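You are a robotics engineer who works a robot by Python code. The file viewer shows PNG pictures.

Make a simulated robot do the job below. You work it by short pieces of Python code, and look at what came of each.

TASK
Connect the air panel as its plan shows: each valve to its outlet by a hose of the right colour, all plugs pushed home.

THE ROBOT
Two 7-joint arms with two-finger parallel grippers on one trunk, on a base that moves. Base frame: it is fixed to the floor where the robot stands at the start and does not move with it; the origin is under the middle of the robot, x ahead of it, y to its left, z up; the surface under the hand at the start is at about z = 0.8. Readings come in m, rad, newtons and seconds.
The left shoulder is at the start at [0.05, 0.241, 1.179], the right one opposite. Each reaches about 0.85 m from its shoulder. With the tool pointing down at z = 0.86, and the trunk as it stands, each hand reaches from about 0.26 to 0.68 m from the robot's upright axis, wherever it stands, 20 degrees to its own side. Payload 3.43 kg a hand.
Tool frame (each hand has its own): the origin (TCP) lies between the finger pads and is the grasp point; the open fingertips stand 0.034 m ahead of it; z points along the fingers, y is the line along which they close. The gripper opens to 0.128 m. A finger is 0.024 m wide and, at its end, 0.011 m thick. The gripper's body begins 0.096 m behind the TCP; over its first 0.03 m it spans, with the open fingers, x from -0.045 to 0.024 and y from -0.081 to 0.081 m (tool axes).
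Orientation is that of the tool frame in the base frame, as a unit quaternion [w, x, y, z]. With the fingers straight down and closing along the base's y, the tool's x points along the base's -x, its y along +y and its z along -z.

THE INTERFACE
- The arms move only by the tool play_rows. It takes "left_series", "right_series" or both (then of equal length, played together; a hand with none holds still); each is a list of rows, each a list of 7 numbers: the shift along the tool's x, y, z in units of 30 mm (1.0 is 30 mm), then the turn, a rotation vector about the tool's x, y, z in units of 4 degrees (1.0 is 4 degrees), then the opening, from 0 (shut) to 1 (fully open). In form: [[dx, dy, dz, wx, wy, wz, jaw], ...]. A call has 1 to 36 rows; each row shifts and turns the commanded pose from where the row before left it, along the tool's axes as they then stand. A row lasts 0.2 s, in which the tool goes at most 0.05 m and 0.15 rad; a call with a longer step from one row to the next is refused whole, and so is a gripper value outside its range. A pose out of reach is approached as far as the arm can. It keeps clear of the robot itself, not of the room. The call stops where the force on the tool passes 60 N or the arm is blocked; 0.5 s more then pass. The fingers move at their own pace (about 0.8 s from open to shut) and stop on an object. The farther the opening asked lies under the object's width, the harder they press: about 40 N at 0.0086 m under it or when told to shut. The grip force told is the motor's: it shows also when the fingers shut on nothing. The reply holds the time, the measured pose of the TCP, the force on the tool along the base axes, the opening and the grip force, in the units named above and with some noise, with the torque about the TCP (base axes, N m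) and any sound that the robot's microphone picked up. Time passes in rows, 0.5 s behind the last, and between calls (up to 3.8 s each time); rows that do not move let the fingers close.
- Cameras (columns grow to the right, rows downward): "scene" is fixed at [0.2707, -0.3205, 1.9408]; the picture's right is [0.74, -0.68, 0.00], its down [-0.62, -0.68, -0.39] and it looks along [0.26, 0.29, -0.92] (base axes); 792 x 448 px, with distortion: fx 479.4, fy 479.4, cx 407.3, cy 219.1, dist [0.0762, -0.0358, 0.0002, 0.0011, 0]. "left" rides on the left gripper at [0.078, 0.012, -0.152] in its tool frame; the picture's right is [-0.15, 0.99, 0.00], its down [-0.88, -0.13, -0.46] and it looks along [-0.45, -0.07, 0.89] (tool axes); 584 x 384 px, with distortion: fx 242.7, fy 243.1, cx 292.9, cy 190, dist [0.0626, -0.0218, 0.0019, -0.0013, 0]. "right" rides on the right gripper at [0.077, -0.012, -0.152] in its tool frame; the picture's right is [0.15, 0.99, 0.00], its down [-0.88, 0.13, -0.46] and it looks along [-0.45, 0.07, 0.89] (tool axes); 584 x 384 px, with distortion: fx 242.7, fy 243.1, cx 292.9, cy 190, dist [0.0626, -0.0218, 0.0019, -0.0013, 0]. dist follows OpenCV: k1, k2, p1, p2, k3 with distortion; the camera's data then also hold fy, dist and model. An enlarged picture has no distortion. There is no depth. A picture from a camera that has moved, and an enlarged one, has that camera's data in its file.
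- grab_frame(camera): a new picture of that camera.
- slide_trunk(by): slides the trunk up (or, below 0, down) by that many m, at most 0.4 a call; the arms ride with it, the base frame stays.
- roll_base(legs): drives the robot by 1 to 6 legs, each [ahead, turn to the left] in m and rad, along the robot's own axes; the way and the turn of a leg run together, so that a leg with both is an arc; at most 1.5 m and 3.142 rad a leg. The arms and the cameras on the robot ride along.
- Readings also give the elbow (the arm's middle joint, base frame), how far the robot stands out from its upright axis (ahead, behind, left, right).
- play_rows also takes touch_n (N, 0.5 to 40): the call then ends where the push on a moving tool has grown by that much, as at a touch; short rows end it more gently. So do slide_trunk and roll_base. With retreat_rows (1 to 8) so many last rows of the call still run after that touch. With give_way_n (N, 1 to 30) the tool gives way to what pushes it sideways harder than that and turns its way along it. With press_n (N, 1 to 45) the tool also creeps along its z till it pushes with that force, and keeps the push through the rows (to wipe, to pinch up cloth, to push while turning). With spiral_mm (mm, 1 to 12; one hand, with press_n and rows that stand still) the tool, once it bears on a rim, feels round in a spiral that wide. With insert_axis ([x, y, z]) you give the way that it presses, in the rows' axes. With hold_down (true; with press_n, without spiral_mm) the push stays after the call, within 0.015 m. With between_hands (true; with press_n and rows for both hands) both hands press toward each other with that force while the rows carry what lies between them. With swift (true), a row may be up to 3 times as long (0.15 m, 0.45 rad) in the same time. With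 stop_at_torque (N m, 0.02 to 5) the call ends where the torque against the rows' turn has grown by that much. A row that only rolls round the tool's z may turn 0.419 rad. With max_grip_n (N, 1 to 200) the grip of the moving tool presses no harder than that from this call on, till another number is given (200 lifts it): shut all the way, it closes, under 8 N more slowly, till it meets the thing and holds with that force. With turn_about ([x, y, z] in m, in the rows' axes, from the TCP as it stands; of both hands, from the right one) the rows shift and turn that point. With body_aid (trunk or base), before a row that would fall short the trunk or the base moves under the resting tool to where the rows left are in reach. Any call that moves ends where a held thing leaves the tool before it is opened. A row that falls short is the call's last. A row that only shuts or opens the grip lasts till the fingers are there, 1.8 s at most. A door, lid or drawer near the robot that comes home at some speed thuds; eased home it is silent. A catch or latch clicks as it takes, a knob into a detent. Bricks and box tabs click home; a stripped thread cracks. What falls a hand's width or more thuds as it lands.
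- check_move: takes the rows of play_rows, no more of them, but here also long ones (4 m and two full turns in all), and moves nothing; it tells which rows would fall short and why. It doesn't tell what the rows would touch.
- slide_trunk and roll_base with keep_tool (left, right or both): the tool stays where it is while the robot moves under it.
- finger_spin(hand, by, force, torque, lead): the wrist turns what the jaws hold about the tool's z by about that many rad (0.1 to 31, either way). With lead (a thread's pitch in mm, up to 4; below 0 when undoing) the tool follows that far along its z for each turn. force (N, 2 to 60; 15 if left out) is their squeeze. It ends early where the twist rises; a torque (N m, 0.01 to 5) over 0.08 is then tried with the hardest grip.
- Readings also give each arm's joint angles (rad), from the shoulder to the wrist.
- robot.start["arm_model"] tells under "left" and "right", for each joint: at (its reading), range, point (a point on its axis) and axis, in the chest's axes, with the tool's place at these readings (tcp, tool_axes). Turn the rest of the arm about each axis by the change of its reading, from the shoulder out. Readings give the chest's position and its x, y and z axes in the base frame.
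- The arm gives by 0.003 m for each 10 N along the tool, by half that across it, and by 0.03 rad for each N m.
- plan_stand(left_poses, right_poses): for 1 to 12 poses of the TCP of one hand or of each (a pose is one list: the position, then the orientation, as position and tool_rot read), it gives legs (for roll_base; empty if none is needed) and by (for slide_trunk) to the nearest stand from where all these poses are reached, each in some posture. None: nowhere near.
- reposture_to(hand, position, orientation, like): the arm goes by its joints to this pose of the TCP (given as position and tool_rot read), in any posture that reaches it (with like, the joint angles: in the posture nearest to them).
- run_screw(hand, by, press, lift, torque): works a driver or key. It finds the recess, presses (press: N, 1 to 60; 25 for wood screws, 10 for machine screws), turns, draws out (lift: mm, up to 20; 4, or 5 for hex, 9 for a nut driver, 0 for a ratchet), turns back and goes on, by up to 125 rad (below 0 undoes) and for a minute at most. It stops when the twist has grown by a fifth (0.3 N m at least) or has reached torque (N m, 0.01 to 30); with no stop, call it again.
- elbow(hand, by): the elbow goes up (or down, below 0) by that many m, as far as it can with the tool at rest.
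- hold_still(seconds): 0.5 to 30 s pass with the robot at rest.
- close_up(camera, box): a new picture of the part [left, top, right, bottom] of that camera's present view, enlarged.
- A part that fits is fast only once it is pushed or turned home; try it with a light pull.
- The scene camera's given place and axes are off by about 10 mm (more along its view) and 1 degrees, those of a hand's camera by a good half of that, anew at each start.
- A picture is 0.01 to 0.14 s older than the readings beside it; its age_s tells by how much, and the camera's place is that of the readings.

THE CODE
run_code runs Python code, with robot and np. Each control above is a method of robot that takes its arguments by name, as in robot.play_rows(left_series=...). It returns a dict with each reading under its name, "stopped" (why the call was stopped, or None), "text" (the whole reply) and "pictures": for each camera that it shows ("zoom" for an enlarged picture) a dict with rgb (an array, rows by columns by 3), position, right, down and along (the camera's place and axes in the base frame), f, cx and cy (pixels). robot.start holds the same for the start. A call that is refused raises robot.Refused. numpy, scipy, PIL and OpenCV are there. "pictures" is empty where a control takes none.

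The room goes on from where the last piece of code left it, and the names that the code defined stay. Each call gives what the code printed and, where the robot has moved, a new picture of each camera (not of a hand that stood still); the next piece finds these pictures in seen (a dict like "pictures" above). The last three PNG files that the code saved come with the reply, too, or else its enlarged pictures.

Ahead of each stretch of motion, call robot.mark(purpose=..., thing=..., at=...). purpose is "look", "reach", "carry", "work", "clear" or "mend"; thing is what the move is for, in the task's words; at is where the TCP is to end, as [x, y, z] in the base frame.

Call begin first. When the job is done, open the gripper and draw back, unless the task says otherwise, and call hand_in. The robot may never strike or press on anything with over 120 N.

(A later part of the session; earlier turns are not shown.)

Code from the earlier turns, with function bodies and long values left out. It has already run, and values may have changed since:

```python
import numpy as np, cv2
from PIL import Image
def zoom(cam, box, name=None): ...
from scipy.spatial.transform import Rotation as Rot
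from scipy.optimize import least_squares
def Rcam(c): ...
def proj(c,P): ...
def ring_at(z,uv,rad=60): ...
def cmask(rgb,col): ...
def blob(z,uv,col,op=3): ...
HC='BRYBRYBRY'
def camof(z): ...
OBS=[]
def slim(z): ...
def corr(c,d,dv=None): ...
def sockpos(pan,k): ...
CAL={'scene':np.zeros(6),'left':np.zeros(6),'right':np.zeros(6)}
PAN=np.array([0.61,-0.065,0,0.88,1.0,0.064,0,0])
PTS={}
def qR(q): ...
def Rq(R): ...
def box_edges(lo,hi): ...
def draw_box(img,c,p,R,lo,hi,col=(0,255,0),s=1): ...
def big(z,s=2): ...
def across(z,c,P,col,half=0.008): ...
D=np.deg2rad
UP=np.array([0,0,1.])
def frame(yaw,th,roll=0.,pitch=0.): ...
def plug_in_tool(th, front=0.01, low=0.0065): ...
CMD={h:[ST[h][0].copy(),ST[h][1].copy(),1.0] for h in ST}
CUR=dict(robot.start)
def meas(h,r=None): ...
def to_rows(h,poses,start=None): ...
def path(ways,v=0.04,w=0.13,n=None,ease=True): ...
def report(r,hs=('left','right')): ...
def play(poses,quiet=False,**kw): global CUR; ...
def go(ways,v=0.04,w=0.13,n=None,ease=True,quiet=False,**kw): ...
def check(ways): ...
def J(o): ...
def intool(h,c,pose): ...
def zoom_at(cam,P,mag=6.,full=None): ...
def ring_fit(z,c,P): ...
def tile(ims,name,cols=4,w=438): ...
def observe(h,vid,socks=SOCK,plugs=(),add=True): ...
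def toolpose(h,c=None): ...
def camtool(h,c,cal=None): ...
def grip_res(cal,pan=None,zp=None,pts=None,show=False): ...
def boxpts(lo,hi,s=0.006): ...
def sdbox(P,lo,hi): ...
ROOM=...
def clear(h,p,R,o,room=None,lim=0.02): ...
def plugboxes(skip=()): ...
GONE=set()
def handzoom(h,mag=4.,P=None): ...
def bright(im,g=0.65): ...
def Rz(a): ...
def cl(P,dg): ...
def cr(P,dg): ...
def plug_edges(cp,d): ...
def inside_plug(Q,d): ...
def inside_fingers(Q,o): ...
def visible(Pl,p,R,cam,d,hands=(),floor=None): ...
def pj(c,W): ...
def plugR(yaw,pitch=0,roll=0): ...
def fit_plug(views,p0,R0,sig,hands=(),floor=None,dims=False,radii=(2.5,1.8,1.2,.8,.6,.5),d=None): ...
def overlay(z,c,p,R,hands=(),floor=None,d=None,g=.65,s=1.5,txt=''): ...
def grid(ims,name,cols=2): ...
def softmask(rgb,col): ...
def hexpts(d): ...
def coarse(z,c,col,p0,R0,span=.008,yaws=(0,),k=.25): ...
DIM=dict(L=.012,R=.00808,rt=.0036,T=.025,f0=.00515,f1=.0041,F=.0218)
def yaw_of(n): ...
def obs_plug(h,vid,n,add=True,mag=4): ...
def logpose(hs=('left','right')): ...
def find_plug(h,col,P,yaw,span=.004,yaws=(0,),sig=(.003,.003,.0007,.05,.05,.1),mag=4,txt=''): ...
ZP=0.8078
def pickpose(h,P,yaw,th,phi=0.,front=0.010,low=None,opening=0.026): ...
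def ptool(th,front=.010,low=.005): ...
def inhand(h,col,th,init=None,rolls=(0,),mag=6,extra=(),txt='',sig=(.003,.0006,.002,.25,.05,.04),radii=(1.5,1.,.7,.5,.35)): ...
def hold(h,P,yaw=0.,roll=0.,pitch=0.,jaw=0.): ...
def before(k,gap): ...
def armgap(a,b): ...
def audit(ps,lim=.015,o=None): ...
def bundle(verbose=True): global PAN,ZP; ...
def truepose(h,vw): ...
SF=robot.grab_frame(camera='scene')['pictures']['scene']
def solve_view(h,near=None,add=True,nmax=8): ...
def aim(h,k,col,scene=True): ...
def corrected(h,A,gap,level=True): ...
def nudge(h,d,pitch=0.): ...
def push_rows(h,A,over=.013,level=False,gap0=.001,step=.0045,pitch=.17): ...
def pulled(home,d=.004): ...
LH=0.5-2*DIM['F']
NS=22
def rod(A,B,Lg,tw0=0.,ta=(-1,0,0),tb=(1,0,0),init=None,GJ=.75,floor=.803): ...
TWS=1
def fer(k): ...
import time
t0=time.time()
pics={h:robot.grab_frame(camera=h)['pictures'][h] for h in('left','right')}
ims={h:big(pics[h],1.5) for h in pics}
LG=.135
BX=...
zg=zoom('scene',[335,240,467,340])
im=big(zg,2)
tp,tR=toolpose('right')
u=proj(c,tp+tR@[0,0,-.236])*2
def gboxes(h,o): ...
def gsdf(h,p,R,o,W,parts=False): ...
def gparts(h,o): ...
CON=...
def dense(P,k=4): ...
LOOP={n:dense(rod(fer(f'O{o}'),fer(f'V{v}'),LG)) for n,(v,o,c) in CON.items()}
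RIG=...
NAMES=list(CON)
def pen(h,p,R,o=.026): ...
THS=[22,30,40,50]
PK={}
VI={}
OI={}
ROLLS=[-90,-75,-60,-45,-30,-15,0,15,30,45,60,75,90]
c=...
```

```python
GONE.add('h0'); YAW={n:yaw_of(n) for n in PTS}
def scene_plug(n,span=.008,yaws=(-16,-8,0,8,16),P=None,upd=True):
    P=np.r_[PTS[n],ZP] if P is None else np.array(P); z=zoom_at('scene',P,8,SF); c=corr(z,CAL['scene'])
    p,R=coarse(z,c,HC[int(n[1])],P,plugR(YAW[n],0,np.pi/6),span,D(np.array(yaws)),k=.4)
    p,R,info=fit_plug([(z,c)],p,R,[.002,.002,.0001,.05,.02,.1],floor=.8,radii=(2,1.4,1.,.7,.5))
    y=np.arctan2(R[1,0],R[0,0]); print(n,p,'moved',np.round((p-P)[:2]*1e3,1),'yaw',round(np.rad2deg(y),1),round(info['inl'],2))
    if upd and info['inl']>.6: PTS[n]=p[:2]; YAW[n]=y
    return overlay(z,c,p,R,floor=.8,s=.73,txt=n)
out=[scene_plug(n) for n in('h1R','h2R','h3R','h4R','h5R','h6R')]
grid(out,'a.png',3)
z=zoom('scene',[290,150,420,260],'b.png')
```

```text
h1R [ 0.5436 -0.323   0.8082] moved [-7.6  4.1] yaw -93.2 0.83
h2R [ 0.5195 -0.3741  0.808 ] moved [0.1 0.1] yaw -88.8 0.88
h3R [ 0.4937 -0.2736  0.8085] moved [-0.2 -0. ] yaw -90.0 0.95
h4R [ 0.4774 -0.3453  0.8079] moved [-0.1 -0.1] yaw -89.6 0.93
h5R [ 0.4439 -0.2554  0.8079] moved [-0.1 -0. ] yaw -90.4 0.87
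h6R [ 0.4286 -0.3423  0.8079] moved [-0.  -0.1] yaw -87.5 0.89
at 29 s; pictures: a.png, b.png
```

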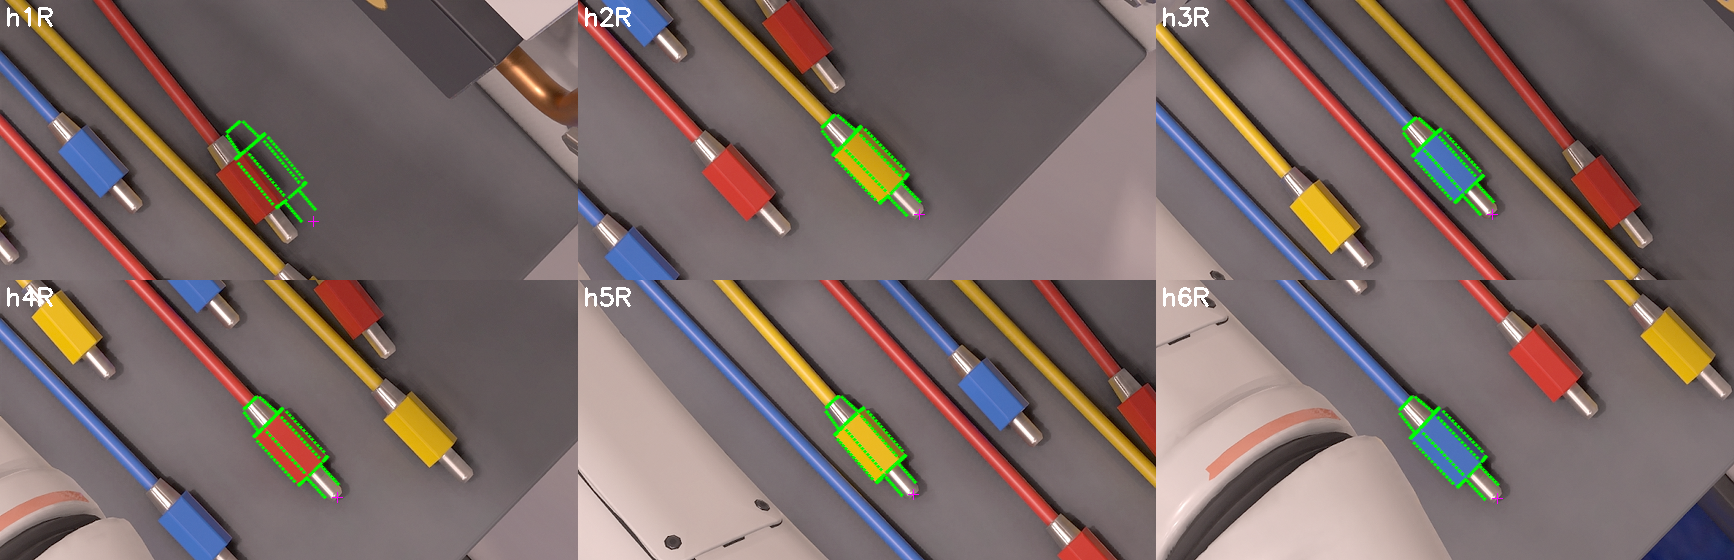

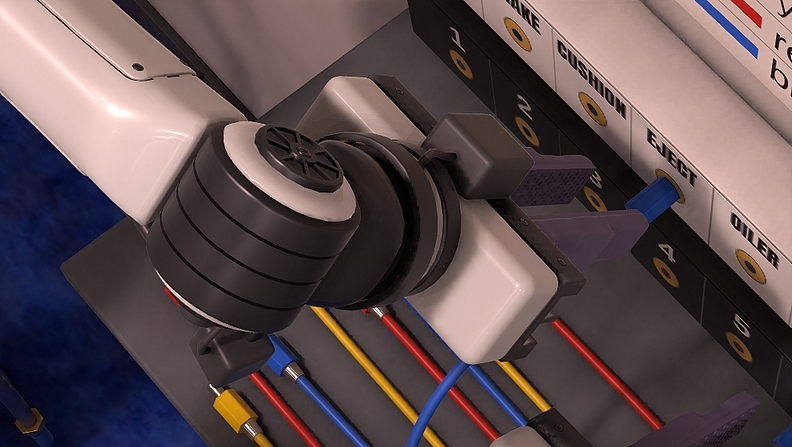

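```python
im=scene_plug('h1R',span=.010,P=[.536,-.324,ZP]); grid([im],'a.png',1)
THS=[22,26,30,35,40,50]; PK={}
PP_={n:(PTS[n].copy(),YAW[n]) for n in PTS}; PP_['h1R']=(np.array([.52,-.324]),D(-93)); PP_['h1L']=(np.array([.538,.17]),D(80))
for i in range(1,9):
    for e,h in(('L','left'),('R','right')):
        n=f'h{i}{e}'
        for th in THS:
            for ph in(0,8):
                p,R=pickpose(h,np.r_[PP_[n][0],ZP],PP_[n][1],D(th),D(ph)); PK[n,th,ph]=pen(h,p,R)+pen(h,p+[0,0,.02],R)*.3
                cl_=clear(h,p,R,.026,{k:ROOM[k] for k in('vblock','oblock')},.005)
                if cl_: PK[n,th,ph][5]+=100
VI={};OI={}
for n,(v,o,c) in CON.items():
    for h in('left','right'):
        for th in THS:
            for ro in ROLLS:
                for k,T in((f'V{v}',VI),(f'O{o}',OI)):
                    R=frame(0,D(th),D(ro)); p=sockpos(PAN,k)-[.012,0,0]-R@plug_in_tool(D(th),.010,.005)
                    T[n,h,th,ro]=pen(h,p,R,.02)+.5*pen(h,p-[.025,0,0],R,.02)
print(frame(0,D(30),D(60))[:,2])
import itertools, functools
def hand_cost(n,hose,h,valve,mask):
    e='L' if h=='left' else 'R'; T=VI if valve else OI; best=None
    for th in THS:
        pk=min((PK[f'h{hose}{e}',th,ph]@mask+ph*.05,ph) for ph in(0,8))
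        ins=min((T[n,h,th,ro]@mask+abs(ro)*.012+(abs(ro)*.03 if (ro>0)==(h=='left') else 0),ro) for ro in ROLLS)
        c=pk[0]+ins[0]+abs(th-30)*.02
        if best is None or c<best[0]: best=(c,th,pk[1],round(pk[0],1),ins[1],round(ins[0],1))
    return best
@functools.lru_cache(None)
def step(done,n,hose):
    mask=np.array([k in done for k in NAMES],float); v,o,c=CON[n]; opts=[]
    for vh in('left','right'):
        oh='right' if vh=='left' else 'left'; a=hand_cost(n,hose,vh,True,mask); b=hand_cost(n,hose,oh,False,mask)
        opts.append((a[0]+b[0]+(0 if (vh=='left')==(v<o) else CROSS),vh,a[1:],b[1:]))
    return min(opts)
@functools.lru_cache(None)
def best(done,used):
    if len(done)==9: return (0,())
    opts=[]
    for n in NAMES:
        if n in done: continue
        for i in range(9):
            if i in used or HC[i]!=CON[n][2] or (i==1 and 2 not in used): continue
            s=step(done,n,i); inner=sum(1.0 for j in(i-1,i+1) if 1<=j<=8 and j not in used and i!=1)**2*.7
            b=best(done|{n},used|{i}); opts.append((s[0]+inner+b[0],((n,i,round(s[0],1),*s[1:]),)+b[1]))
    return min(opts) if opts else (1e9,())
for CROSS in(3,100):
    step.cache_clear(); best.cache_clear(); b=best(frozenset('F'),frozenset([0])); print('cross',CROSS,b[0])
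    for s in b[1]: print('  ',s[0],CON[s[0]],'h',s[1],s[2],'valve hand',s[3],'(th,phi,pick,roll,ins)',[float(x) for x in s[4]],'outlet',[float(x) for x in s[5]])
```

```text
h1R [ 0.5333 -0.3222  0.8082] moved [-2.7  1.8] yaw -95.0 0.98
[ 0.5    0.75  -0.433]
cross 3 44.209938637414865
   G (7, 9, 'Y') h 2 0.4 valve hand left (th,phi,pick,roll,ins) [50.0, 0.0, 0.0, 0.0, 0.0] outlet [30.0, 0.0, 0.0, 0.0, 0.0]
   C (3, 6, 'B') h 3 0.2 valve hand left (th,phi,pick,roll,ins) [30.0, 0.0, 0.0, 0.0, 0.0] outlet [22.0, 0.0, 0.0, 0.0, 0.0]
   H (8, 5, 'R') h 1 1.0 valve hand right (th,phi,pick,roll,ins) [30.0, 8.0, 0.4, 0.0, 0.0] outlet [22.0, 8.0, 0.4, 0.0, 0.0]
   B (2, 1, 'R') h 4 0.8 valve hand right (th,phi,pick,roll,ins) [30.0, 0.0, 0.0, 0.0, 0.0] outlet [22.0, 0.0, 0.6, 0.0, 0.0]
   A (1, 3, 'Y') h 5 9.3 valve hand left (th,phi,pick,roll,ins) [35.0, 0.0, 0.7, -30.0, 0.5] outlet [22.0, 0.0, 7.9, 0.0, 0.0]
   I (9, 7, 'B') h 6 11.2 valve hand right (th,phi,pick,roll,ins) [35.0, 0.0, 4.9, 30.0, 0.4] outlet [22.0, 8.0, 5.6, 0.0, 0.0]
   D (4, 2, 'R') h 7 4.7 valve hand right (th,phi,pick,roll,ins) [22.0, 0.0, 3.3, 0.0, 0.2] outlet [30.0, 8.0, 1.1, 0.0, 0.0]
   E (5, 8, 'Y') h 8 10.2 valve hand left (th,phi,pick,roll,ins) [22.0, 8.0, 5.2, 0.0, 0.0] outlet [40.0, 8.0, 4.7, 0.0, 0.0]
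cross 100 44.209938637414865
   G (7, 9, 'Y') h 2 0.4 valve hand left (th,phi,pick,roll,ins) [50.0, 0.0, 0.0, 0.0, 0.0] outlet [30.0, 0.0, 0.0, 0.0, 0.0]
   C (3, 6, 'B') h 3 0.2 valve hand left (th,phi,pick,roll,ins) [30.0, 0.0, 0.0, 0.0, 0.0] outlet [22.0, 0.0, 0.0, 0.0, 0.0]
   H (8, 5, 'R') h 1 1.0 valve hand right (th,phi,pick,roll,ins) [30.0, 8.0, 0.4, 0.0, 0.0] outlet [22.0, 8.0, 0.4, 0.0, 0.0]
   B (2, 1, 'R') h 4 0.8 valve hand right (th,phi,pick,roll,ins) [30.0, 0.0, 0.0, 0.0, 0.0] outlet [22.0, 0.0, 0.6, 0.0, 0.0]
   A (1, 3, 'Y') h 5 9.3 valve hand left (th,phi,pick,roll,ins) [35.0, 0.0, 0.7, -30.0, 0.5] outlet [22.0, 0.0, 7.9, 0.0, 0.0]
   I (9, 7, 'B') h 6 11.2 valve hand right (th,phi,pick,roll,ins) [35.0, 0.0, 4.9, 30.0, 0.4] outlet [22.0, 8.0, 5.6, 0.0, 0.0]
   D (4, 2, 'R') h 7 4.7 valve hand right (th,phi,pick,roll,ins) [22.0, 0.0, 3.3, 0.0, 0.2] outlet [30.0, 8.0, 1.1, 0.0, 0.0]
   E (5, 8, 'Y') h 8 10.2 valve hand left (th,phi,pick,roll,ins) [22.0, 8.0, 5.2, 0.0, 0.0] outlet [40.0, 8.0, 4.7, 0.0, 0.0]
at 29 s; pictures: a.png
```

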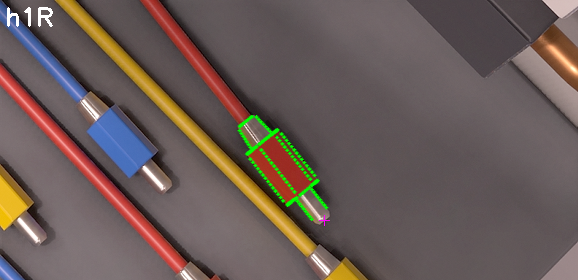

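```python
ALLP=np.concatenate([LOOP[n][::2] for n in NAMES]); ALLR=np.concatenate([RIG[n] for n in NAMES]); WGT=1+3*np.clip((ALLP[:,0]-.48)/.07,0,1); ALL=np.r_[ALLP,ALLR]
def gsdf(h,p,R,o,W,parts=False):
    Q=(W-p)@R; B=gboxes(h,o); B['f3']=((-.0135,-o/2-.017,-.096),(.0135,o/2+.017,-.012)); B['f1']=((-.0125,-o/2-.011,-.012),(.0125,o/2+.011,.034)); del B['f2'],B['f4']
    d={k:sdbox(Q,*b) for k,b in B.items()}
    d['wrist']=np.minimum(np.linalg.norm(Q-[0,0,-.236],axis=1)-.054,np.maximum(np.hypot(Q[:,0],Q[:,1])-.037,np.abs(Q[:,2]+.18)-.04))
    if parts: return {k:v.min() for k,v in d.items()}
    return np.min(list(d.values()),0)
def swept(h,poses,o):
    d=np.min([gsdf(h,p,R,o,ALL) for p,R in poses],0); dp=d[:len(ALLP)]-.003; dr=(d[len(ALLP):]-.008).reshape(9,-1).min(1)
    return (np.clip(.004-dp,0,None)*WGT).reshape(9,-1).sum(1)*60+50*(dr<.003)
def extract(h,P,yaw,th,ph,gam,lift,up=0,n=9):
    p0,R0=pickpose(h,P,yaw,th,ph); sg=1 if h=='left' else -1; out=[(p0,R0)]; side=np.array([-np.sin(yaw),np.cos(yaw),0])
    for s in np.linspace(0,1,n):
        t=min(1,s*2); Q=Rz(-sg*gam*t)@Rot.from_rotvec(side*up*t).as_matrix()
        c=P+[(min(.33,P[0]-.03)-P[0])*s,0,.022+(lift-.022)*t]; out.append((c+Q@(p0-P),Q@R0))
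    return out
t0=time.time(); THS=[22,28,35,42,50]; PK={}
EXV=[(g,l,u) for g in(0,50) for l in(.025,.06) for u in(0,20)]
for i in range(1,9):
    for e,h in(('L','left'),('R','right')):
        n=f'h{i}{e}'; P=np.r_[PP_[n][0],ZP]
        for th in THS:
            A=[]
            for ph in(0,8):
                bad=bool(clear(h,*pickpose(h,P,PP_[n][1],D(th),D(ph)),.026,{k:ROOM[k] for k in('vblock','oblock')},.005))
                for g,l,u in EXV:
                    c=swept(h,extract(h,P,PP_[n][1],D(th),D(ph),D(g),l,D(u)),.022); c[5]+=100*bad+ph*.05+u*.01; A.append(c)
            PK[n,th]=np.array(A)
print(time.time()-t0)
ROLLS=[-90,-70,-50,-35,-20,0,20,35,50,70,90]; VI={};OI={}
def entry(k,th,ro,var,n=7):
    R=frame(0,th,ro); p=sockpos(PAN,k)-[.012,0,0]-R@plug_in_tool(th,.010,.005); u=plugR(0,0,ro)[:,2]
    d=[u*.16+[-.03,0,0],u*.12+[-.16,0,0],np.array([-.22,0,0])+u*.02][var]
    return [(p,R)]+[(p-[.022,0,0]+d*s,R) for s in np.linspace(0,1,n)]
for n,(v,o,c) in CON.items():
    for h in('left','right'):
        for th in THS:
            A=[];B=[]
            for ro in ROLLS:
                for var in range(3):
                    ex=abs(ro)*.012+(abs(ro)*.03 if (ro>0)==(h=='left') else 0)
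                    c=swept(h,entry(f'V{v}',D(th),D(ro),var),.02); c[5]+=ex; A.append(c)
                    if abs(ro)<=20: c=swept(h,entry(f'O{o}',D(th),D(ro),var),.02); c[5]+=ex; B.append(c)
            VI[n,h,th]=np.array(A); OI[n,h,th]=np.array(B)
print(time.time()-t0)
def hand_cost(n,hose,h,valve,mask):
    e='L' if h=='left' else 'R'; T=VI if valve else OI; best_=None
    for th in THS:
        a=PK[f'h{hose}{e}',th]@mask; b=T[n,h,th]@mask; i=a.argmin(); j=b.argmin()
        c=a[i]+b[j]+abs(th-30)*.02
        if best_ is None or c<best_[0]: best_=(c,f'th{th} phi{8*(i//8)} ex{EXV[i%8]} pick {a[i]:.1f} | roll {ROLLS[j//3] if valve else [-20,0,20][j//3]} var{j%3} ins {b[j]:.1f}')
    return best_
def show(b):
    print('total',b[0])
    for s in b[1]: print('  ',s[0],CON[s[0]],'h',s[1],s[2],'VALVE',s[3],s[4][0],'|| OUT',s[5][0])
for CROSS in(3,100):
    step.cache_clear(); best.cache_clear(); show(best(frozenset('F'),frozenset([0])))
```

```text
11.408255100250244
35.78596258163452
total 81.87913021376762
   G (7, 9, 'Y') h 2 6.7 VALVE left th50 phi0 ex(50, 0.06, 20) pick 6.3 | roll 0 var0 ins 0.0 || OUT th28 phi0 ex(0, 0.025, 0) pick 0.0 | roll 0 var0 ins 0.0
   C (3, 6, 'B') h 3 1.8 VALVE left th28 phi0 ex(0, 0.025, 0) pick 0.0 | roll 0 var0 ins 0.0 || OUT th22 phi0 ex(0, 0.06, 0) pick 1.6 | roll 0 var0 ins 0.0
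   H (8, 5, 'R') h 1 4.1 VALVE right th28 phi8 ex(0, 0.06, 0) pick 3.5 | roll 0 var0 ins 0.0 || OUT th22 phi8 ex(50, 0.025, 0) pick 0.4 | roll 0 var0 ins 0.0
   D (4, 2, 'R') h 4 8.7 VALVE right th35 phi8 ex(0, 0.025, 0) pick 5.1 | roll -35 var0 ins 1.5 || OUT th22 phi0 ex(50, 0.06, 20) pick 1.9 | roll 0 var0 ins 0.0
   E (5, 8, 'Y') h 5 18.3 VALVE left th22 phi8 ex(0, 0.025, 0) pick 2.7 | roll 50 var0 ins 3.9 || OUT th22 phi8 ex(0, 0.025, 0) pick 11.4 | roll 0 var0 ins 0.0
   B (2, 1, 'R') h 7 10.0 VALVE right th35 phi8 ex(50, 0.025, 0) pick 9.1 | roll 20 var0 ins 0.2 || OUT th22 phi8 ex(0, 0.025, 0) pick 0.4 | roll 0 var0 ins 0.0
   I (9, 7, 'B') h 6 18.5 VALVE right th22 phi8 ex(50, 0.025, 0) pick 8.4 | roll 35 var0 ins 0.4 || OUT th22 phi8 ex(50, 0.025, 0) pick 9.4 | roll 0 var0 ins 0.0
   A (1, 3, 'Y') h 8 6.0 VALVE left th28 phi8 ex(0, 0.025, 0) pick 1.0 | roll -35 var0 ins 0.4 || OUT th35 phi8 ex(0, 0.06, 0) pick 4.5 | roll 0 var0 ins 0.0
total 81.87913021376762
   G (7, 9, 'Y') h 2 6.7 VALVE left th50 phi0 ex(50, 0.06, 20) pick 6.3 | roll 0 var0 ins 0.0 || OUT th28 phi0 ex(0, 0.025, 0) pick 0.0 | roll 0 var0 ins 0.0
   C (3, 6, 'B') h 3 1.8 VALVE left th28 phi0 ex(0, 0.025, 0) pick 0.0 | roll 0 var0 ins 0.0 || OUT th22 phi0 ex(0, 0.06, 0) pick 1.6 | roll 0 var0 ins 0.0
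   H (8, 5, 'R') h 1 4.1 VALVE right th28 phi8 ex(0, 0.06, 0) pick 3.5 | roll 0 var0 ins 0.0 || OUT th22 phi8 ex(50, 0.025, 0) pick 0.4 | roll 0 var0 ins 0.0
   D (4, 2, 'R') h 4 8.7 VALVE right th35 phi8 ex(0, 0.025, 0) pick 5.1 | roll -35 var0 ins 1.5 || OUT th22 phi0 ex(50, 0.06, 20) pick 1.9 | roll 0 var0 ins 0.0
   E (5, 8, 'Y') h 5 18.3 VALVE left th22 phi8 ex(0, 0.025, 0) pick 2.7 | roll 50 var0 ins 3.9 || OUT th22 phi8 ex(0, 0.025, 0) pick 11.4 | roll 0 var0 ins 0.0
   B (2, 1, 'R') h 7 10.0 VALVE right th35 phi8 ex(50, 0.025, 0) pick 9.1 | roll 20 var0 ins 0.2 || OUT th22 phi8 ex(0, 0.025, 0) pick 0.4 | roll 0 var0 ins 0.0
   I (9, 7, 'B') h 6 18.5 VALVE right th22 phi8 ex(50, 0.025, 0) pick 8.4 | roll 35 var0 ins 0.4 || OUT th22 phi8 ex(50, 0.025, 0) pick 9.4 | roll 0 var0 ins 0.0
   A (1, 3, 'Y') h 8 6.0 VALVE left th28 phi8 ex(0, 0.025, 0) pick 1.0 | roll -35 var0 ins 0.4 || OUT th35 phi8 ex(0, 0.06, 0) pick 4.5 | roll 0 var0 ins 0.0
at 29 s; pictures: none, as the robot has not moved
```

```python
def extract(h,P,yaw,th,ph,gam,lift,shift=0,n=9):
    p0,R0=pickpose(h,P,yaw,th,ph); sg=1 if h=='left' else -1; out=[(p0,R0),(p0+[0,0,.015],R0)]
    for s in np.linspace(0,1,n):
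        t=min(1,s*2); Q=Rz(-sg*gam*t)
        c=P+[(min(.33,P[0]-.03)-P[0])*s,sg*shift,.02+(lift-.02)*t]; out.append((c+Q@(p0-P),Q@R0))
    return out
t0=time.time(); THS=[8,15,22,28,35,42,50]; PK={}
EXV=[(ph,g,l) for ph in(0,8) for g in(0,50) for l in(.025,.06)]; SH=(-.05,0,.05)
for i in range(1,9):
    for e,h in(('L','left'),('R','right')):
        n=f'h{i}{e}'; P=np.r_[PP_[n][0],ZP]
        for th in THS:
            bad={ph:bool(clear(h,*pickpose(h,P,PP_[n][1],D(th),D(ph)),.026,{k:ROOM[k] for k in('vblock','oblock')},.004)) for ph in(0,8)}
            for sh in SH:
                A=[]
                for ph,g,l in EXV:
                    c=swept(h,extract(h,P,PP_[n][1],D(th),D(ph),D(g),l,sh),.022); c[5]+=100*bad[ph]+ph*.08+abs(sh)*4; A.append(c)
                PK[n,th,sh]=np.array(A)
for n,(v,o,c) in CON.items():
    for h in('left','right'):
        for th in(8,15): OI[n,h,th]=np.array([swept(h,entry(f'O{o}',D(th),D(ro),var),.02)+np.eye(9)[5]*abs(ro)*.03 for ro in(-20,0,20) for var in range(3)])
print(time.time()-t0)
def hand_cost(n,hose,h,valve,mask,sh):
    e='L' if h=='left' else 'R'; T=VI if valve else OI; best_=None
    for th in THS:
        if (n,h,th) not in T: continue
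        a=PK[f'h{hose}{e}',th,sh]@mask; b=T[n,h,th]@mask; i=a.argmin(); j=b.argmin()
        c=a[i]+b[j]+abs(th-25)*.015
        if best_ is None or c<best_[0]: best_=(c,f'th{th} sh{sh} ex{EXV[i]} pick {a[i]:.1f} | roll {ROLLS[j//3] if valve else [-20,0,20][j//3]} var{j%3} ins {b[j]:.1f}')
    return best_
@functools.lru_cache(None)
def step(done,n,hose):
    mask=np.array([k in done for k in NAMES],float); v,o,c=CON[n]; opts=[]
    for vh in('left','right'):
        oh='right' if vh=='left' else 'left'
        A={s:hand_cost(n,hose,vh,True,mask,s) for s in SH}; B={s:hand_cost(n,hose,oh,False,mask,s) for s in SH}
        for s in SH:
            for t in SH:
                if s+t<=0: opts.append(((A[s][0]+B[t][0]+(0 if (vh=='left')==(v<o) else CROSS))*(1.5 if hose<=4 else 1),vh,A[s][1:],B[t][1:]))
    return min(opts)
for CROSS in(4,100):
    step.cache_clear(); best.cache_clear(); show(best(frozenset('F'),frozenset([0])))
for n in NAMES:
    for i in range(2,9):
        if n!='F' and HC[i]==CON[n][2]: print(n,i,round(step(frozenset('F'),n,i)[0],1),round(step(frozenset('F'),n,i)[0]+best(frozenset('F'+n),frozenset([0,i]))[0],1),end=' | ')
```

```text
27.662569046020508
total 70.35383851719662
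   C (3, 6, 'B') h 3 0.1 VALVE left th22 sh0 ex(0, 0, 0.025) pick 0.0 | roll 0 var0 ins 0.0 || OUT th22 sh0 ex(0, 0, 0.025) pick 0.0 | roll 0 var0 ins 0.0
   H (8, 5, 'R') h 4 0.4 VALVE right th22 sh0 ex(0, 0, 0.025) pick 0.0 | roll 0 var0 ins 0.0 || OUT th8 sh0 ex(0, 0, 0.025) pick 0.0 | roll 0 var0 ins 0.0
   G (7, 9, 'Y') h 2 8.4 VALVE right th22 sh-0.05 ex(0, 0, 0.025) pick 0.2 | roll 0 var0 ins 0.0 || OUT th8 sh0.05 ex(0, 0, 0.025) pick 1.1 | roll 0 var0 ins 0.0
   D (4, 2, 'R') h 1 14.5 VALVE right th22 sh0 ex(8, 0, 0.025) pick 7.5 | roll -35 var0 ins 1.5 || OUT th22 sh0 ex(8, 50, 0.025) pick 0.6 | roll 0 var0 ins 0.0
   E (5, 8, 'Y') h 5 10.5 VALVE left th22 sh0 ex(8, 0, 0.025) pick 2.9 | roll 50 var0 ins 3.9 || OUT th8 sh0 ex(0, 0, 0.06) pick 3.4 | roll 0 var0 ins 0.0
   I (9, 7, 'B') h 6 15.7 VALVE right th22 sh0 ex(8, 50, 0.025) pick 8.7 | roll 35 var0 ins 0.4 || OUT th22 sh0 ex(8, 50, 0.025) pick 6.5 | roll 0 var0 ins 0.0
   A (1, 3, 'Y') h 8 2.7 VALVE left th28 sh0 ex(8, 0, 0.025) pick 1.2 | roll 0 var0 ins 0.0 || OUT th8 sh0 ex(8, 0, 0.025) pick 1.2 | roll 0 var0 ins 0.0
   B (2, 1, 'R') h 7 11.7 VALVE left th22 sh0 ex(8, 0, 0.025) pick 0.7 | roll -35 var0 ins 0.4 || OUT th8 sh0 ex(8, 50, 0.06) pick 6.3 | roll 0 var0 ins 0.0
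total 81.06102693136897
   G (7, 9, 'Y') h 2 10.8 VALVE left th50 sh0 ex(8, 50, 0.06) pick 6.8 | roll 0 var0 ins 0.0 || OUT th22 sh0 ex(0, 0, 0.025) pick 0.0 | roll 0 var0 ins 0.0
   C (3, 6, 'B') h 3 2.5 VALVE left th22 sh0 ex(0, 0, 0.025) pick 0.0 | roll 0 var0 ins 0.0 || OUT th22 sh0 ex(0, 0, 0.06) pick 1.6 | roll 0 var0 ins 0.0
   H (8, 5, 'R') h 1 6.8 VALVE right th28 sh0 ex(8, 0, 0.06) pick 3.8 | roll 0 var0 ins 0.0 || OUT th22 sh0 ex(8, 50, 0.025) pick 0.6 | roll 0 var0 ins 0.0
   D (4, 2, 'R') h 4 10.5 VALVE right th28 sh-0.05 ex(0, 0, 0.025) pick 5.2 | roll -35 var0 ins 1.5 || OUT th8 sh0 ex(0, 0, 0.025) pick 0.0 | roll 0 var0 ins 0.0
   E (5, 8, 'Y') h 5 10.5 VALVE left th22 sh0 ex(8, 0, 0.025) pick 2.9 | roll 50 var0 ins 3.9 || OUT th8 sh0 ex(0, 0, 0.06) pick 3.4 | roll 0 var0 ins 0.0
   B (2, 1, 'R') h 7 10.2 VALVE right th35 sh0 ex(8, 50, 0.025) pick 9.7 | roll 20 var0 ins 0.2 || OUT th15 sh0 ex(0, 0, 0.025) pick 0.0 | roll 0 var0 ins 0.0
   I (9, 7, 'B') h 6 18.9 VALVE right th22 sh0 ex(8, 50, 0.025) pick 8.7 | roll 35 var0 ins 0.4 || OUT th22 sh0 ex(8, 50, 0.025) pick 9.7 | roll 0 var0 ins 0.0
   A (1, 3, 'Y') h 8 3.2 VALVE left th28 sh0 ex(8, 0, 0.025) pick 1.2 | roll -35 var0 ins 0.4 || OUT th8 sh0 ex(8, 0, 0.025) pick 1.2 | roll 0 var0 ins 0.0
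A 2 10.8 91.4 | A 5 0.1 109.3 | A 8 0.1 116.0 | B 4 0.4 93.5 | B 7 0.1 98.2 | C 3 0.1 103.2 | C 6 1.4 115.4 | D 4 0.8 116.4 | D 7 0.3 138.5 | E 2 11.2 98.5 | E 5 0.1 112.1 | E 8 0.1 130.1 | G 2 10.8 78.3 | G 5 0.1 112.1 | G 8 0.1 118.8 | H 4 0.4 84.9 | H 7 0.1 95.0 | I 3 0.1 101.6 | I 6 0.3 118.6 |
at 29 s; pictures: none, as the robot has not moved
```

```python
DONE=['F']
def audit(ps,lim=.012,o=None,reach=True,skip=()):
    for h in ps:
        worst={}; soft={}
        for i,(p,R,j) in enumerate(ps[h]):
            oo=o or max(j*.128,.015)
            for k,v in clear(h,p,R,oo,lim=lim).items():
                if k not in worst or v<worst[k][0]: worst[k]=(v,i)
            for n in DONE:
                if n in skip: continue
                for tag,W,rad in(('',LOOP[n],.003),('!',RIG[n],.008)):
                    d=gsdf(h,p,R,oo,W,True); k=min(d,key=d.get); v=round(float(d[k]-rad)*1e3)
                    if v<8 and(n+tag not in soft or v<soft[n+tag][0]): soft[n+tag]=(v,k,i)
        print(h,len(ps[h]),'rows; room',worst,'loops',soft)
    N=len(next(iter(ps.values())))
    g=[armgap(ps['left'][i] if 'left' in ps else CMD['left'],ps['right'][i] if 'right' in ps else CMD['right']) for i in range(N)]
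    print('hand gap',round(min(g),3),'at',int(np.argmin(g)))
    if reach: print(robot.check_move(**{h+'_series':to_rows(h,ps[h][:36]) for h in ps})['text'])
def P3(n): return np.r_[PTS[n],ZP]
def grasp(h,n,th,phi=0,o=.026,da=0.,dc=0.,dz=0.,dyaw=0.,front=.010):
    """pose astride plug n; da along its tip, dc toward the robot, dz up"""
    y=YAW[n]; a=np.array([np.cos(y),np.sin(y),0]); c=np.cross(UP,a); c*=-np.sign(c[0])
    return (*pickpose(h,P3(n)+a*da+c*dc+UP*dz,y+D(dyaw)*(-1 if h=='left' else 1),D(th),D(phi),front=front,opening=max(o,.02)),J(o))
def mid(h,P,yaw,th,o):
    R=frame(D(yaw),D(th)); return (np.array(P)-R@plug_in_tool(D(th)),R,J(o))
WL=[mid('left',(.50,.13,1.04),35,32,.028),grasp('left','h3L',25,o=.028,dz=.04)]
WR=[mid('right',(.51,-.24,.985),-40,38,.02),grasp('right','h3R',25,o=.006,da=.043,dc=-.003,dz=.03)]
ps=path({'left':WL,'right':WR},v=.04,w=.14); audit(ps)
```

```text
left 15 rows; room {} loops {}
right 15 rows; room {} loops {}
hand gap 0.061 at 0
every row is in reach
at 29 s; pictures: scene
```

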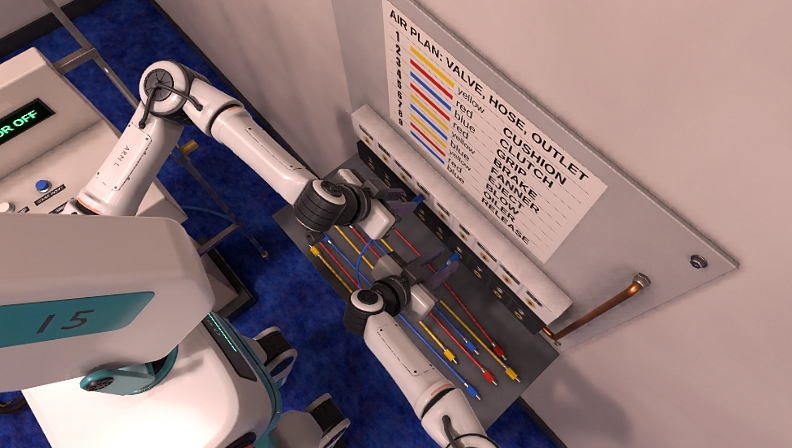

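```python
robot.mark(purpose='reach',thing='second blue hose plugs',at=WL[-1][0].tolist())
r=play(ps); logpose()
def hand_plug(h,n,span=.004,yaws=(-6,0,6),upd=True,mag=5,pitch=.02,ob=None):
    P=P3(n); full=robot.grab_frame(camera=h)['pictures'][h]; z=zoom_at(h,P,min(mag,25*np.linalg.norm(P-full['position'])),full)
    if z is None: print(n,'not in view'); return np.zeros((384,584,3),np.uint8)
    c=corr(z,CAL[h]); hands=[(*toolpose(h),CUR[h+'_opening'])]
    p,R=coarse(z,c,HC[int(n[1])],P,plugR(YAW[n],0,np.pi/6),span,D(np.array(yaws)))
    p,R,info=fit_plug([(z,c)],p,R,(.003,.003,.0005,.05,pitch,.1),hands,floor=ZP-.0072,radii=(1.8,1.2,.8,.6,.4))
    y=np.arctan2(R[1,0],R[0,0]); print(h,n,p,'moved',np.round((p-P)*1e3,1),'yaw',round(np.rad2deg(y),1),'pitch',round(np.rad2deg(np.arcsin(R[2,0])),1),info['n'],round(info['inl'],2))
    if upd and info['inl']>.6: PTS[n]=p[:2]; YAW[n]=y
    if ob and info['inl']>.8: OBS.append((h,ob,slim(z),n,pj(c,p[None])[0],.00015/np.linalg.norm(p-c['position'])))
    return overlay(z,c,p,R,hands,ZP-.0072,s=1,txt=n)
out=[hand_plug('left','h3L',upd=False),hand_plug('left','h5L',upd=False,ob='l5'),hand_plug('left','h7L',upd=False,ob='l5'),hand_plug('right','h3R',upd=False,ob='r5'),hand_plug('right','h4R',upd=False,ob='r5'),hand_plug('right','h6R',upd=False,ob='r5')]
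grid(out,'a.png',3)
z=zoom('scene',[290,150,560,400],'b.png')
```

```text
t 33.0 stopped: None
  left [0.4946 0.2093 0.876 ] err mm [ 0.3 -0.9 -1.8] rot err deg [ 0.07  0.1  -0.01] F [-0.5, 0.3, 0.3] open 0.0278 grip 0.1 q [1.635, 0.412, -1.955, 1.504, -1.688, 1.606, -0.473]
  right [ 0.4985 -0.302   0.8674] err mm [ 1.8 -0.6 -0.4] rot err deg [-0.08 -0.11 -0.14] F [-0.2, -1.1, 0.0] open 0.0065 grip 0.1 q [1.606, 0.649, -1.941, 1.569, -1.805, 1.574, -0.613]
  | left joints allow a turn about the tool's z of: [2.443, -3.491]
  | right joints allow a turn about the tool's z of: [3.665, -2.269]
left cam-cmd [ 1.9 -1.  -1. ] read-cmd [ 0.3 -0.9 -1.8] rot [-0.11  0.07 -0.1 ]
right cam-cmd [ 0.3 -1.7 -0.6] read-cmd [ 1.8 -0.6 -0.4] rot [ 0.05 -0.12 -0.04]
left h3L [0.4956 0.2249 0.8074] moved [ 1.4 -0.5 -0.5] yaw 90.0 pitch -0.5 144 0.82
left h5L [0.4494 0.2429 0.8076] moved [ 1.4 -0.8 -0.4] yaw 89.4 pitch -0.1 144 0.8
left h7L [0.3921 0.2246 0.8076] moved [ 1.6 -1.  -0.4] yaw 89.8 pitch -1.0 133 0.73
right h3R [ 0.4931 -0.2737  0.8073] moved [-0.6 -0.1 -0.6] yaw -90.2 pitch 0.4 136 0.85
right h4R [ 0.4771 -0.344   0.8084] moved [-0.3  1.4  0.4] yaw -92.3 pitch 0.2 92 0.64
right h6R [ 0.4278 -0.3433  0.8067] moved [-0.8 -1.  -1.3] yaw -87.6 pitch 0.2 144 0.72
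at 33 s; pictures: scene, right, left, a.png, b.png
```

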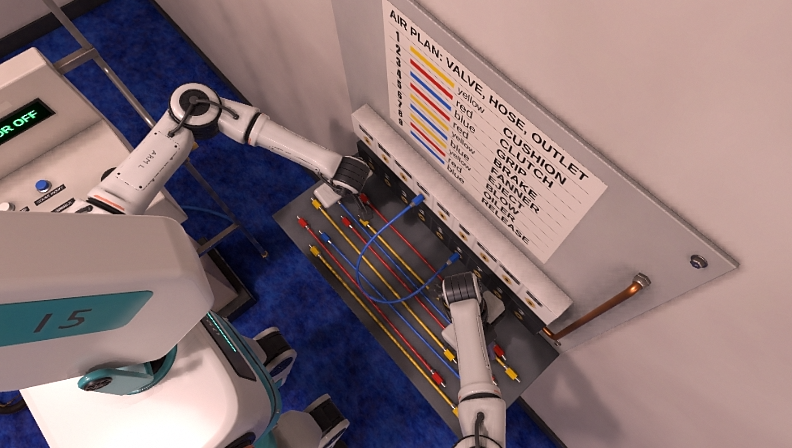

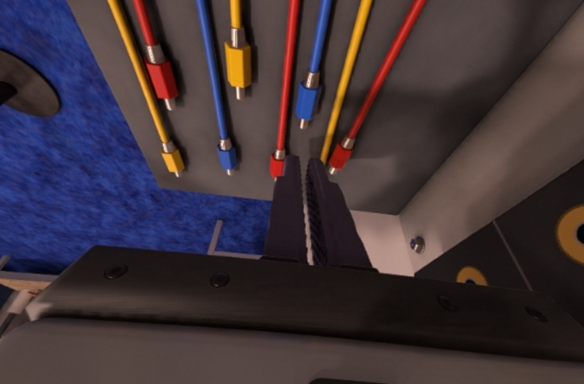

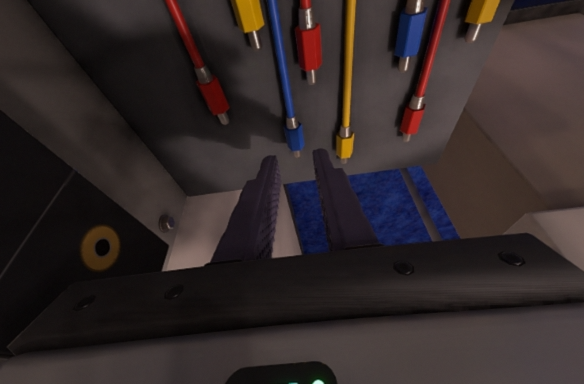

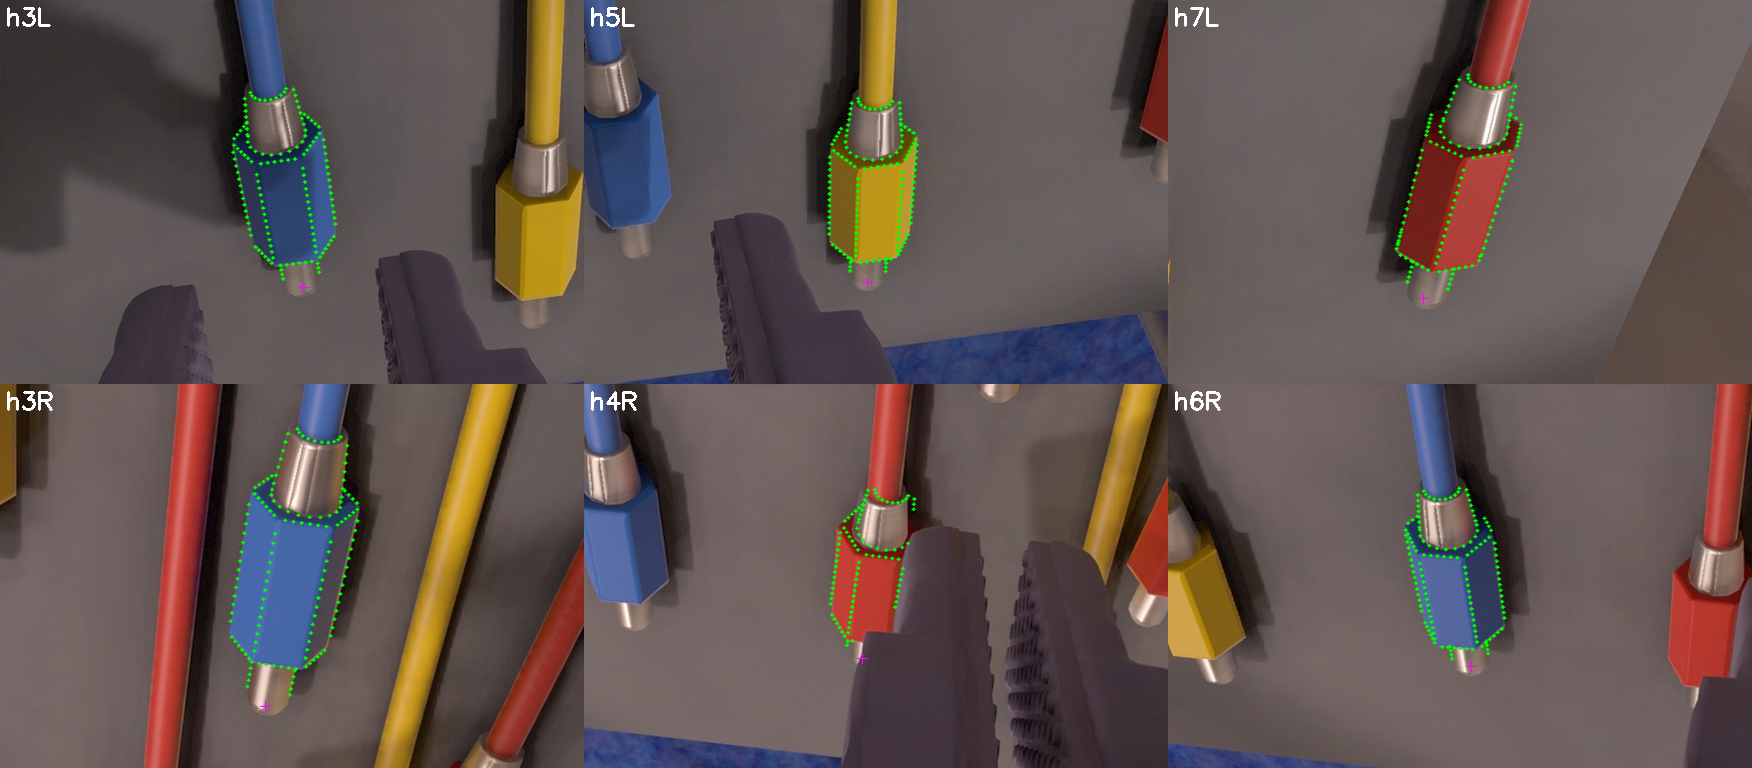

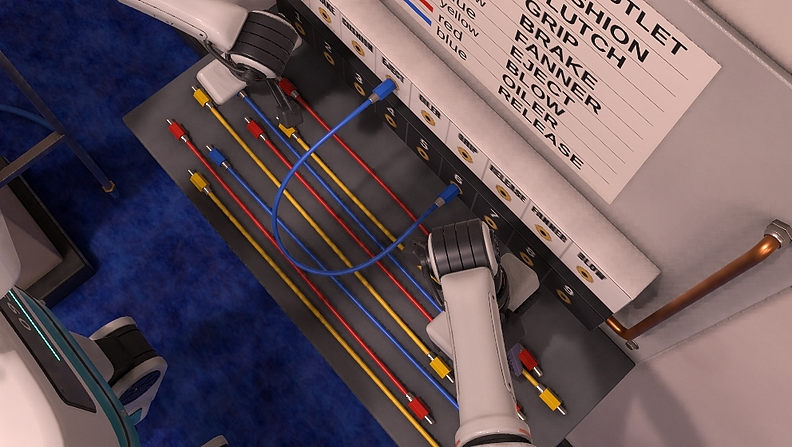

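```python
zg=zoom('scene',[335,170,485,320]); c=corr(zg,CAL['scene']); im=big(zg,1.5)
for lg,col in((.135,(0,255,0)),(.15,(255,255,0))):
    for u in pj(c,rod(fer('O4'),fer('V6'),lg))*1.5: cv2.circle(im,(int(u[0]),int(u[1])),2,col,-1)
Image.fromarray(im).save('b.png')
_=hand_plug('left','h1L',span=.012,yaws=(-24,-16,-8,0,8)); _=hand_plug('left','h2L',upd=False)
def to_cmd_frame(h,n,**kw):
    """measure plug n with this hand's camera and express it against the hand's command"""
    im=hand_plug(h,n,**kw); PTS[n]=PTS[n]-(toolpose(h)[0]-CMD[h][0])[:2]; return im
to_cmd_frame('left','h3L'); to_cmd_frame('right','h3R')
e0=grasp('right','h3R',25,o=.006,da=.043,dc=-.0035,dz=.0008); e1=grasp('right','h3R',25,o=.023,da=.041,dc=-.001,dz=.0008); gR=grasp('right','h3R',25,o=.023,dz=.0005)
gL=grasp('left','h3L',25,o=.028)
def lerp(a,b,n,j=None):
    out=[]
    for t in np.arange(1,n+1)/n: out.append((a[0]+(b[0]-a[0])*t,a[1]@Rot.from_rotvec(Rot.from_matrix(a[1].T@b[1]).as_rotvec()*t).as_matrix(),b[2] if j is None else j))
    return out
def ease(a,b,n):
    t=np.cumsum(np.r_[np.ones(n-1),.4]); t/=t[-1]; rv=Rot.from_matrix(a[1].T@b[1]).as_rotvec()
    return [(a[0]+(b[0]-a[0])*s,a[1]@Rot.from_rotvec(rv*s).as_matrix(),b[2]) for s in t]
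rr=ease(CMD['right'],e0,3)+[e0]+lerp(e0,e1,3)+ease(e1,gR,4)
ps={'right':rr,'left':ease(CMD['left'],gL,len(rr))}
audit(ps,lim=.001,reach=False)
robot.mark(purpose='reach',thing='second blue hose plugs',at=gR[0].tolist())
r=play(ps); logpose()
grid([hand_plug('left','h3L',upd=False,mag=4),hand_plug('right','h3R',upd=False,mag=4)],'a.png')
```

```text
left h1L [0.5514 0.1753 0.8076] moved [ 1.2  3.2 -0.4] yaw 91.1 pitch -0.2 146 0.82
left h2L [0.5105 0.1243 0.8074] moved [ 1.4 -0.6 -0.6] yaw 91.0 pitch -0.3 65 1.0
left h3L [0.4956 0.2249 0.8074] moved [ 1.4 -0.5 -0.6] yaw 90.1 pitch -0.6 144 0.85
right h3R [ 0.4931 -0.2738  0.8073] moved [-0.6 -0.2 -0.7] yaw -90.2 pitch 0.4 136 0.85
right 11 rows; room {} loops {}
left 11 rows; room {} loops {}
hand gap 0.139 at 10
t 35.5 stopped: None
  right [ 0.4944 -0.2599  0.838 ] err mm [ 1.6 -3.1 -0.3] rot err deg [-0.16 -0.03  0.02] F [0.1, 0.1, 0.1] open 0.0235 grip 0.1 q [1.532, 0.527, -1.934, 1.515, -1.817, 1.56, -0.524]
  left [0.4933 0.2107 0.8359] err mm [-0.5  0.1 -1.9] rot err deg [ 0.07  0.1  -0.16] F [-0.1, 0.2, -0.3] open 0.0278 grip 0.0 q [1.562, 0.387, -1.983, 1.459, -1.735, 1.546, -0.463]
  | left joints allow a turn about the tool's z of: [2.443, -3.491]
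  | right joints allow a turn about the tool's z of: [3.665, -2.443]
left cam-cmd [ 0.4 -1.1 -1.9] read-cmd [-0.5  0.1 -1.9] rot [-0.02  0.17 -0.17]
right cam-cmd [ 1.7 -1.2 -0.6] read-cmd [ 1.6 -3.1 -0.3] rot [ 0.09 -0.08  0.03]
left h3L [0.494  0.2244 0.807 ] moved [ 0.2 -1.5 -1. ] yaw 90.1 pitch -1.9 141 0.82
right h3R [ 0.4937 -0.2734  0.8082] moved [ 0.9 -1.3  0.3] yaw -89.9 pitch -0.3 143 0.84
at 36 s; pictures: scene, right, left, b.png, a.png
```

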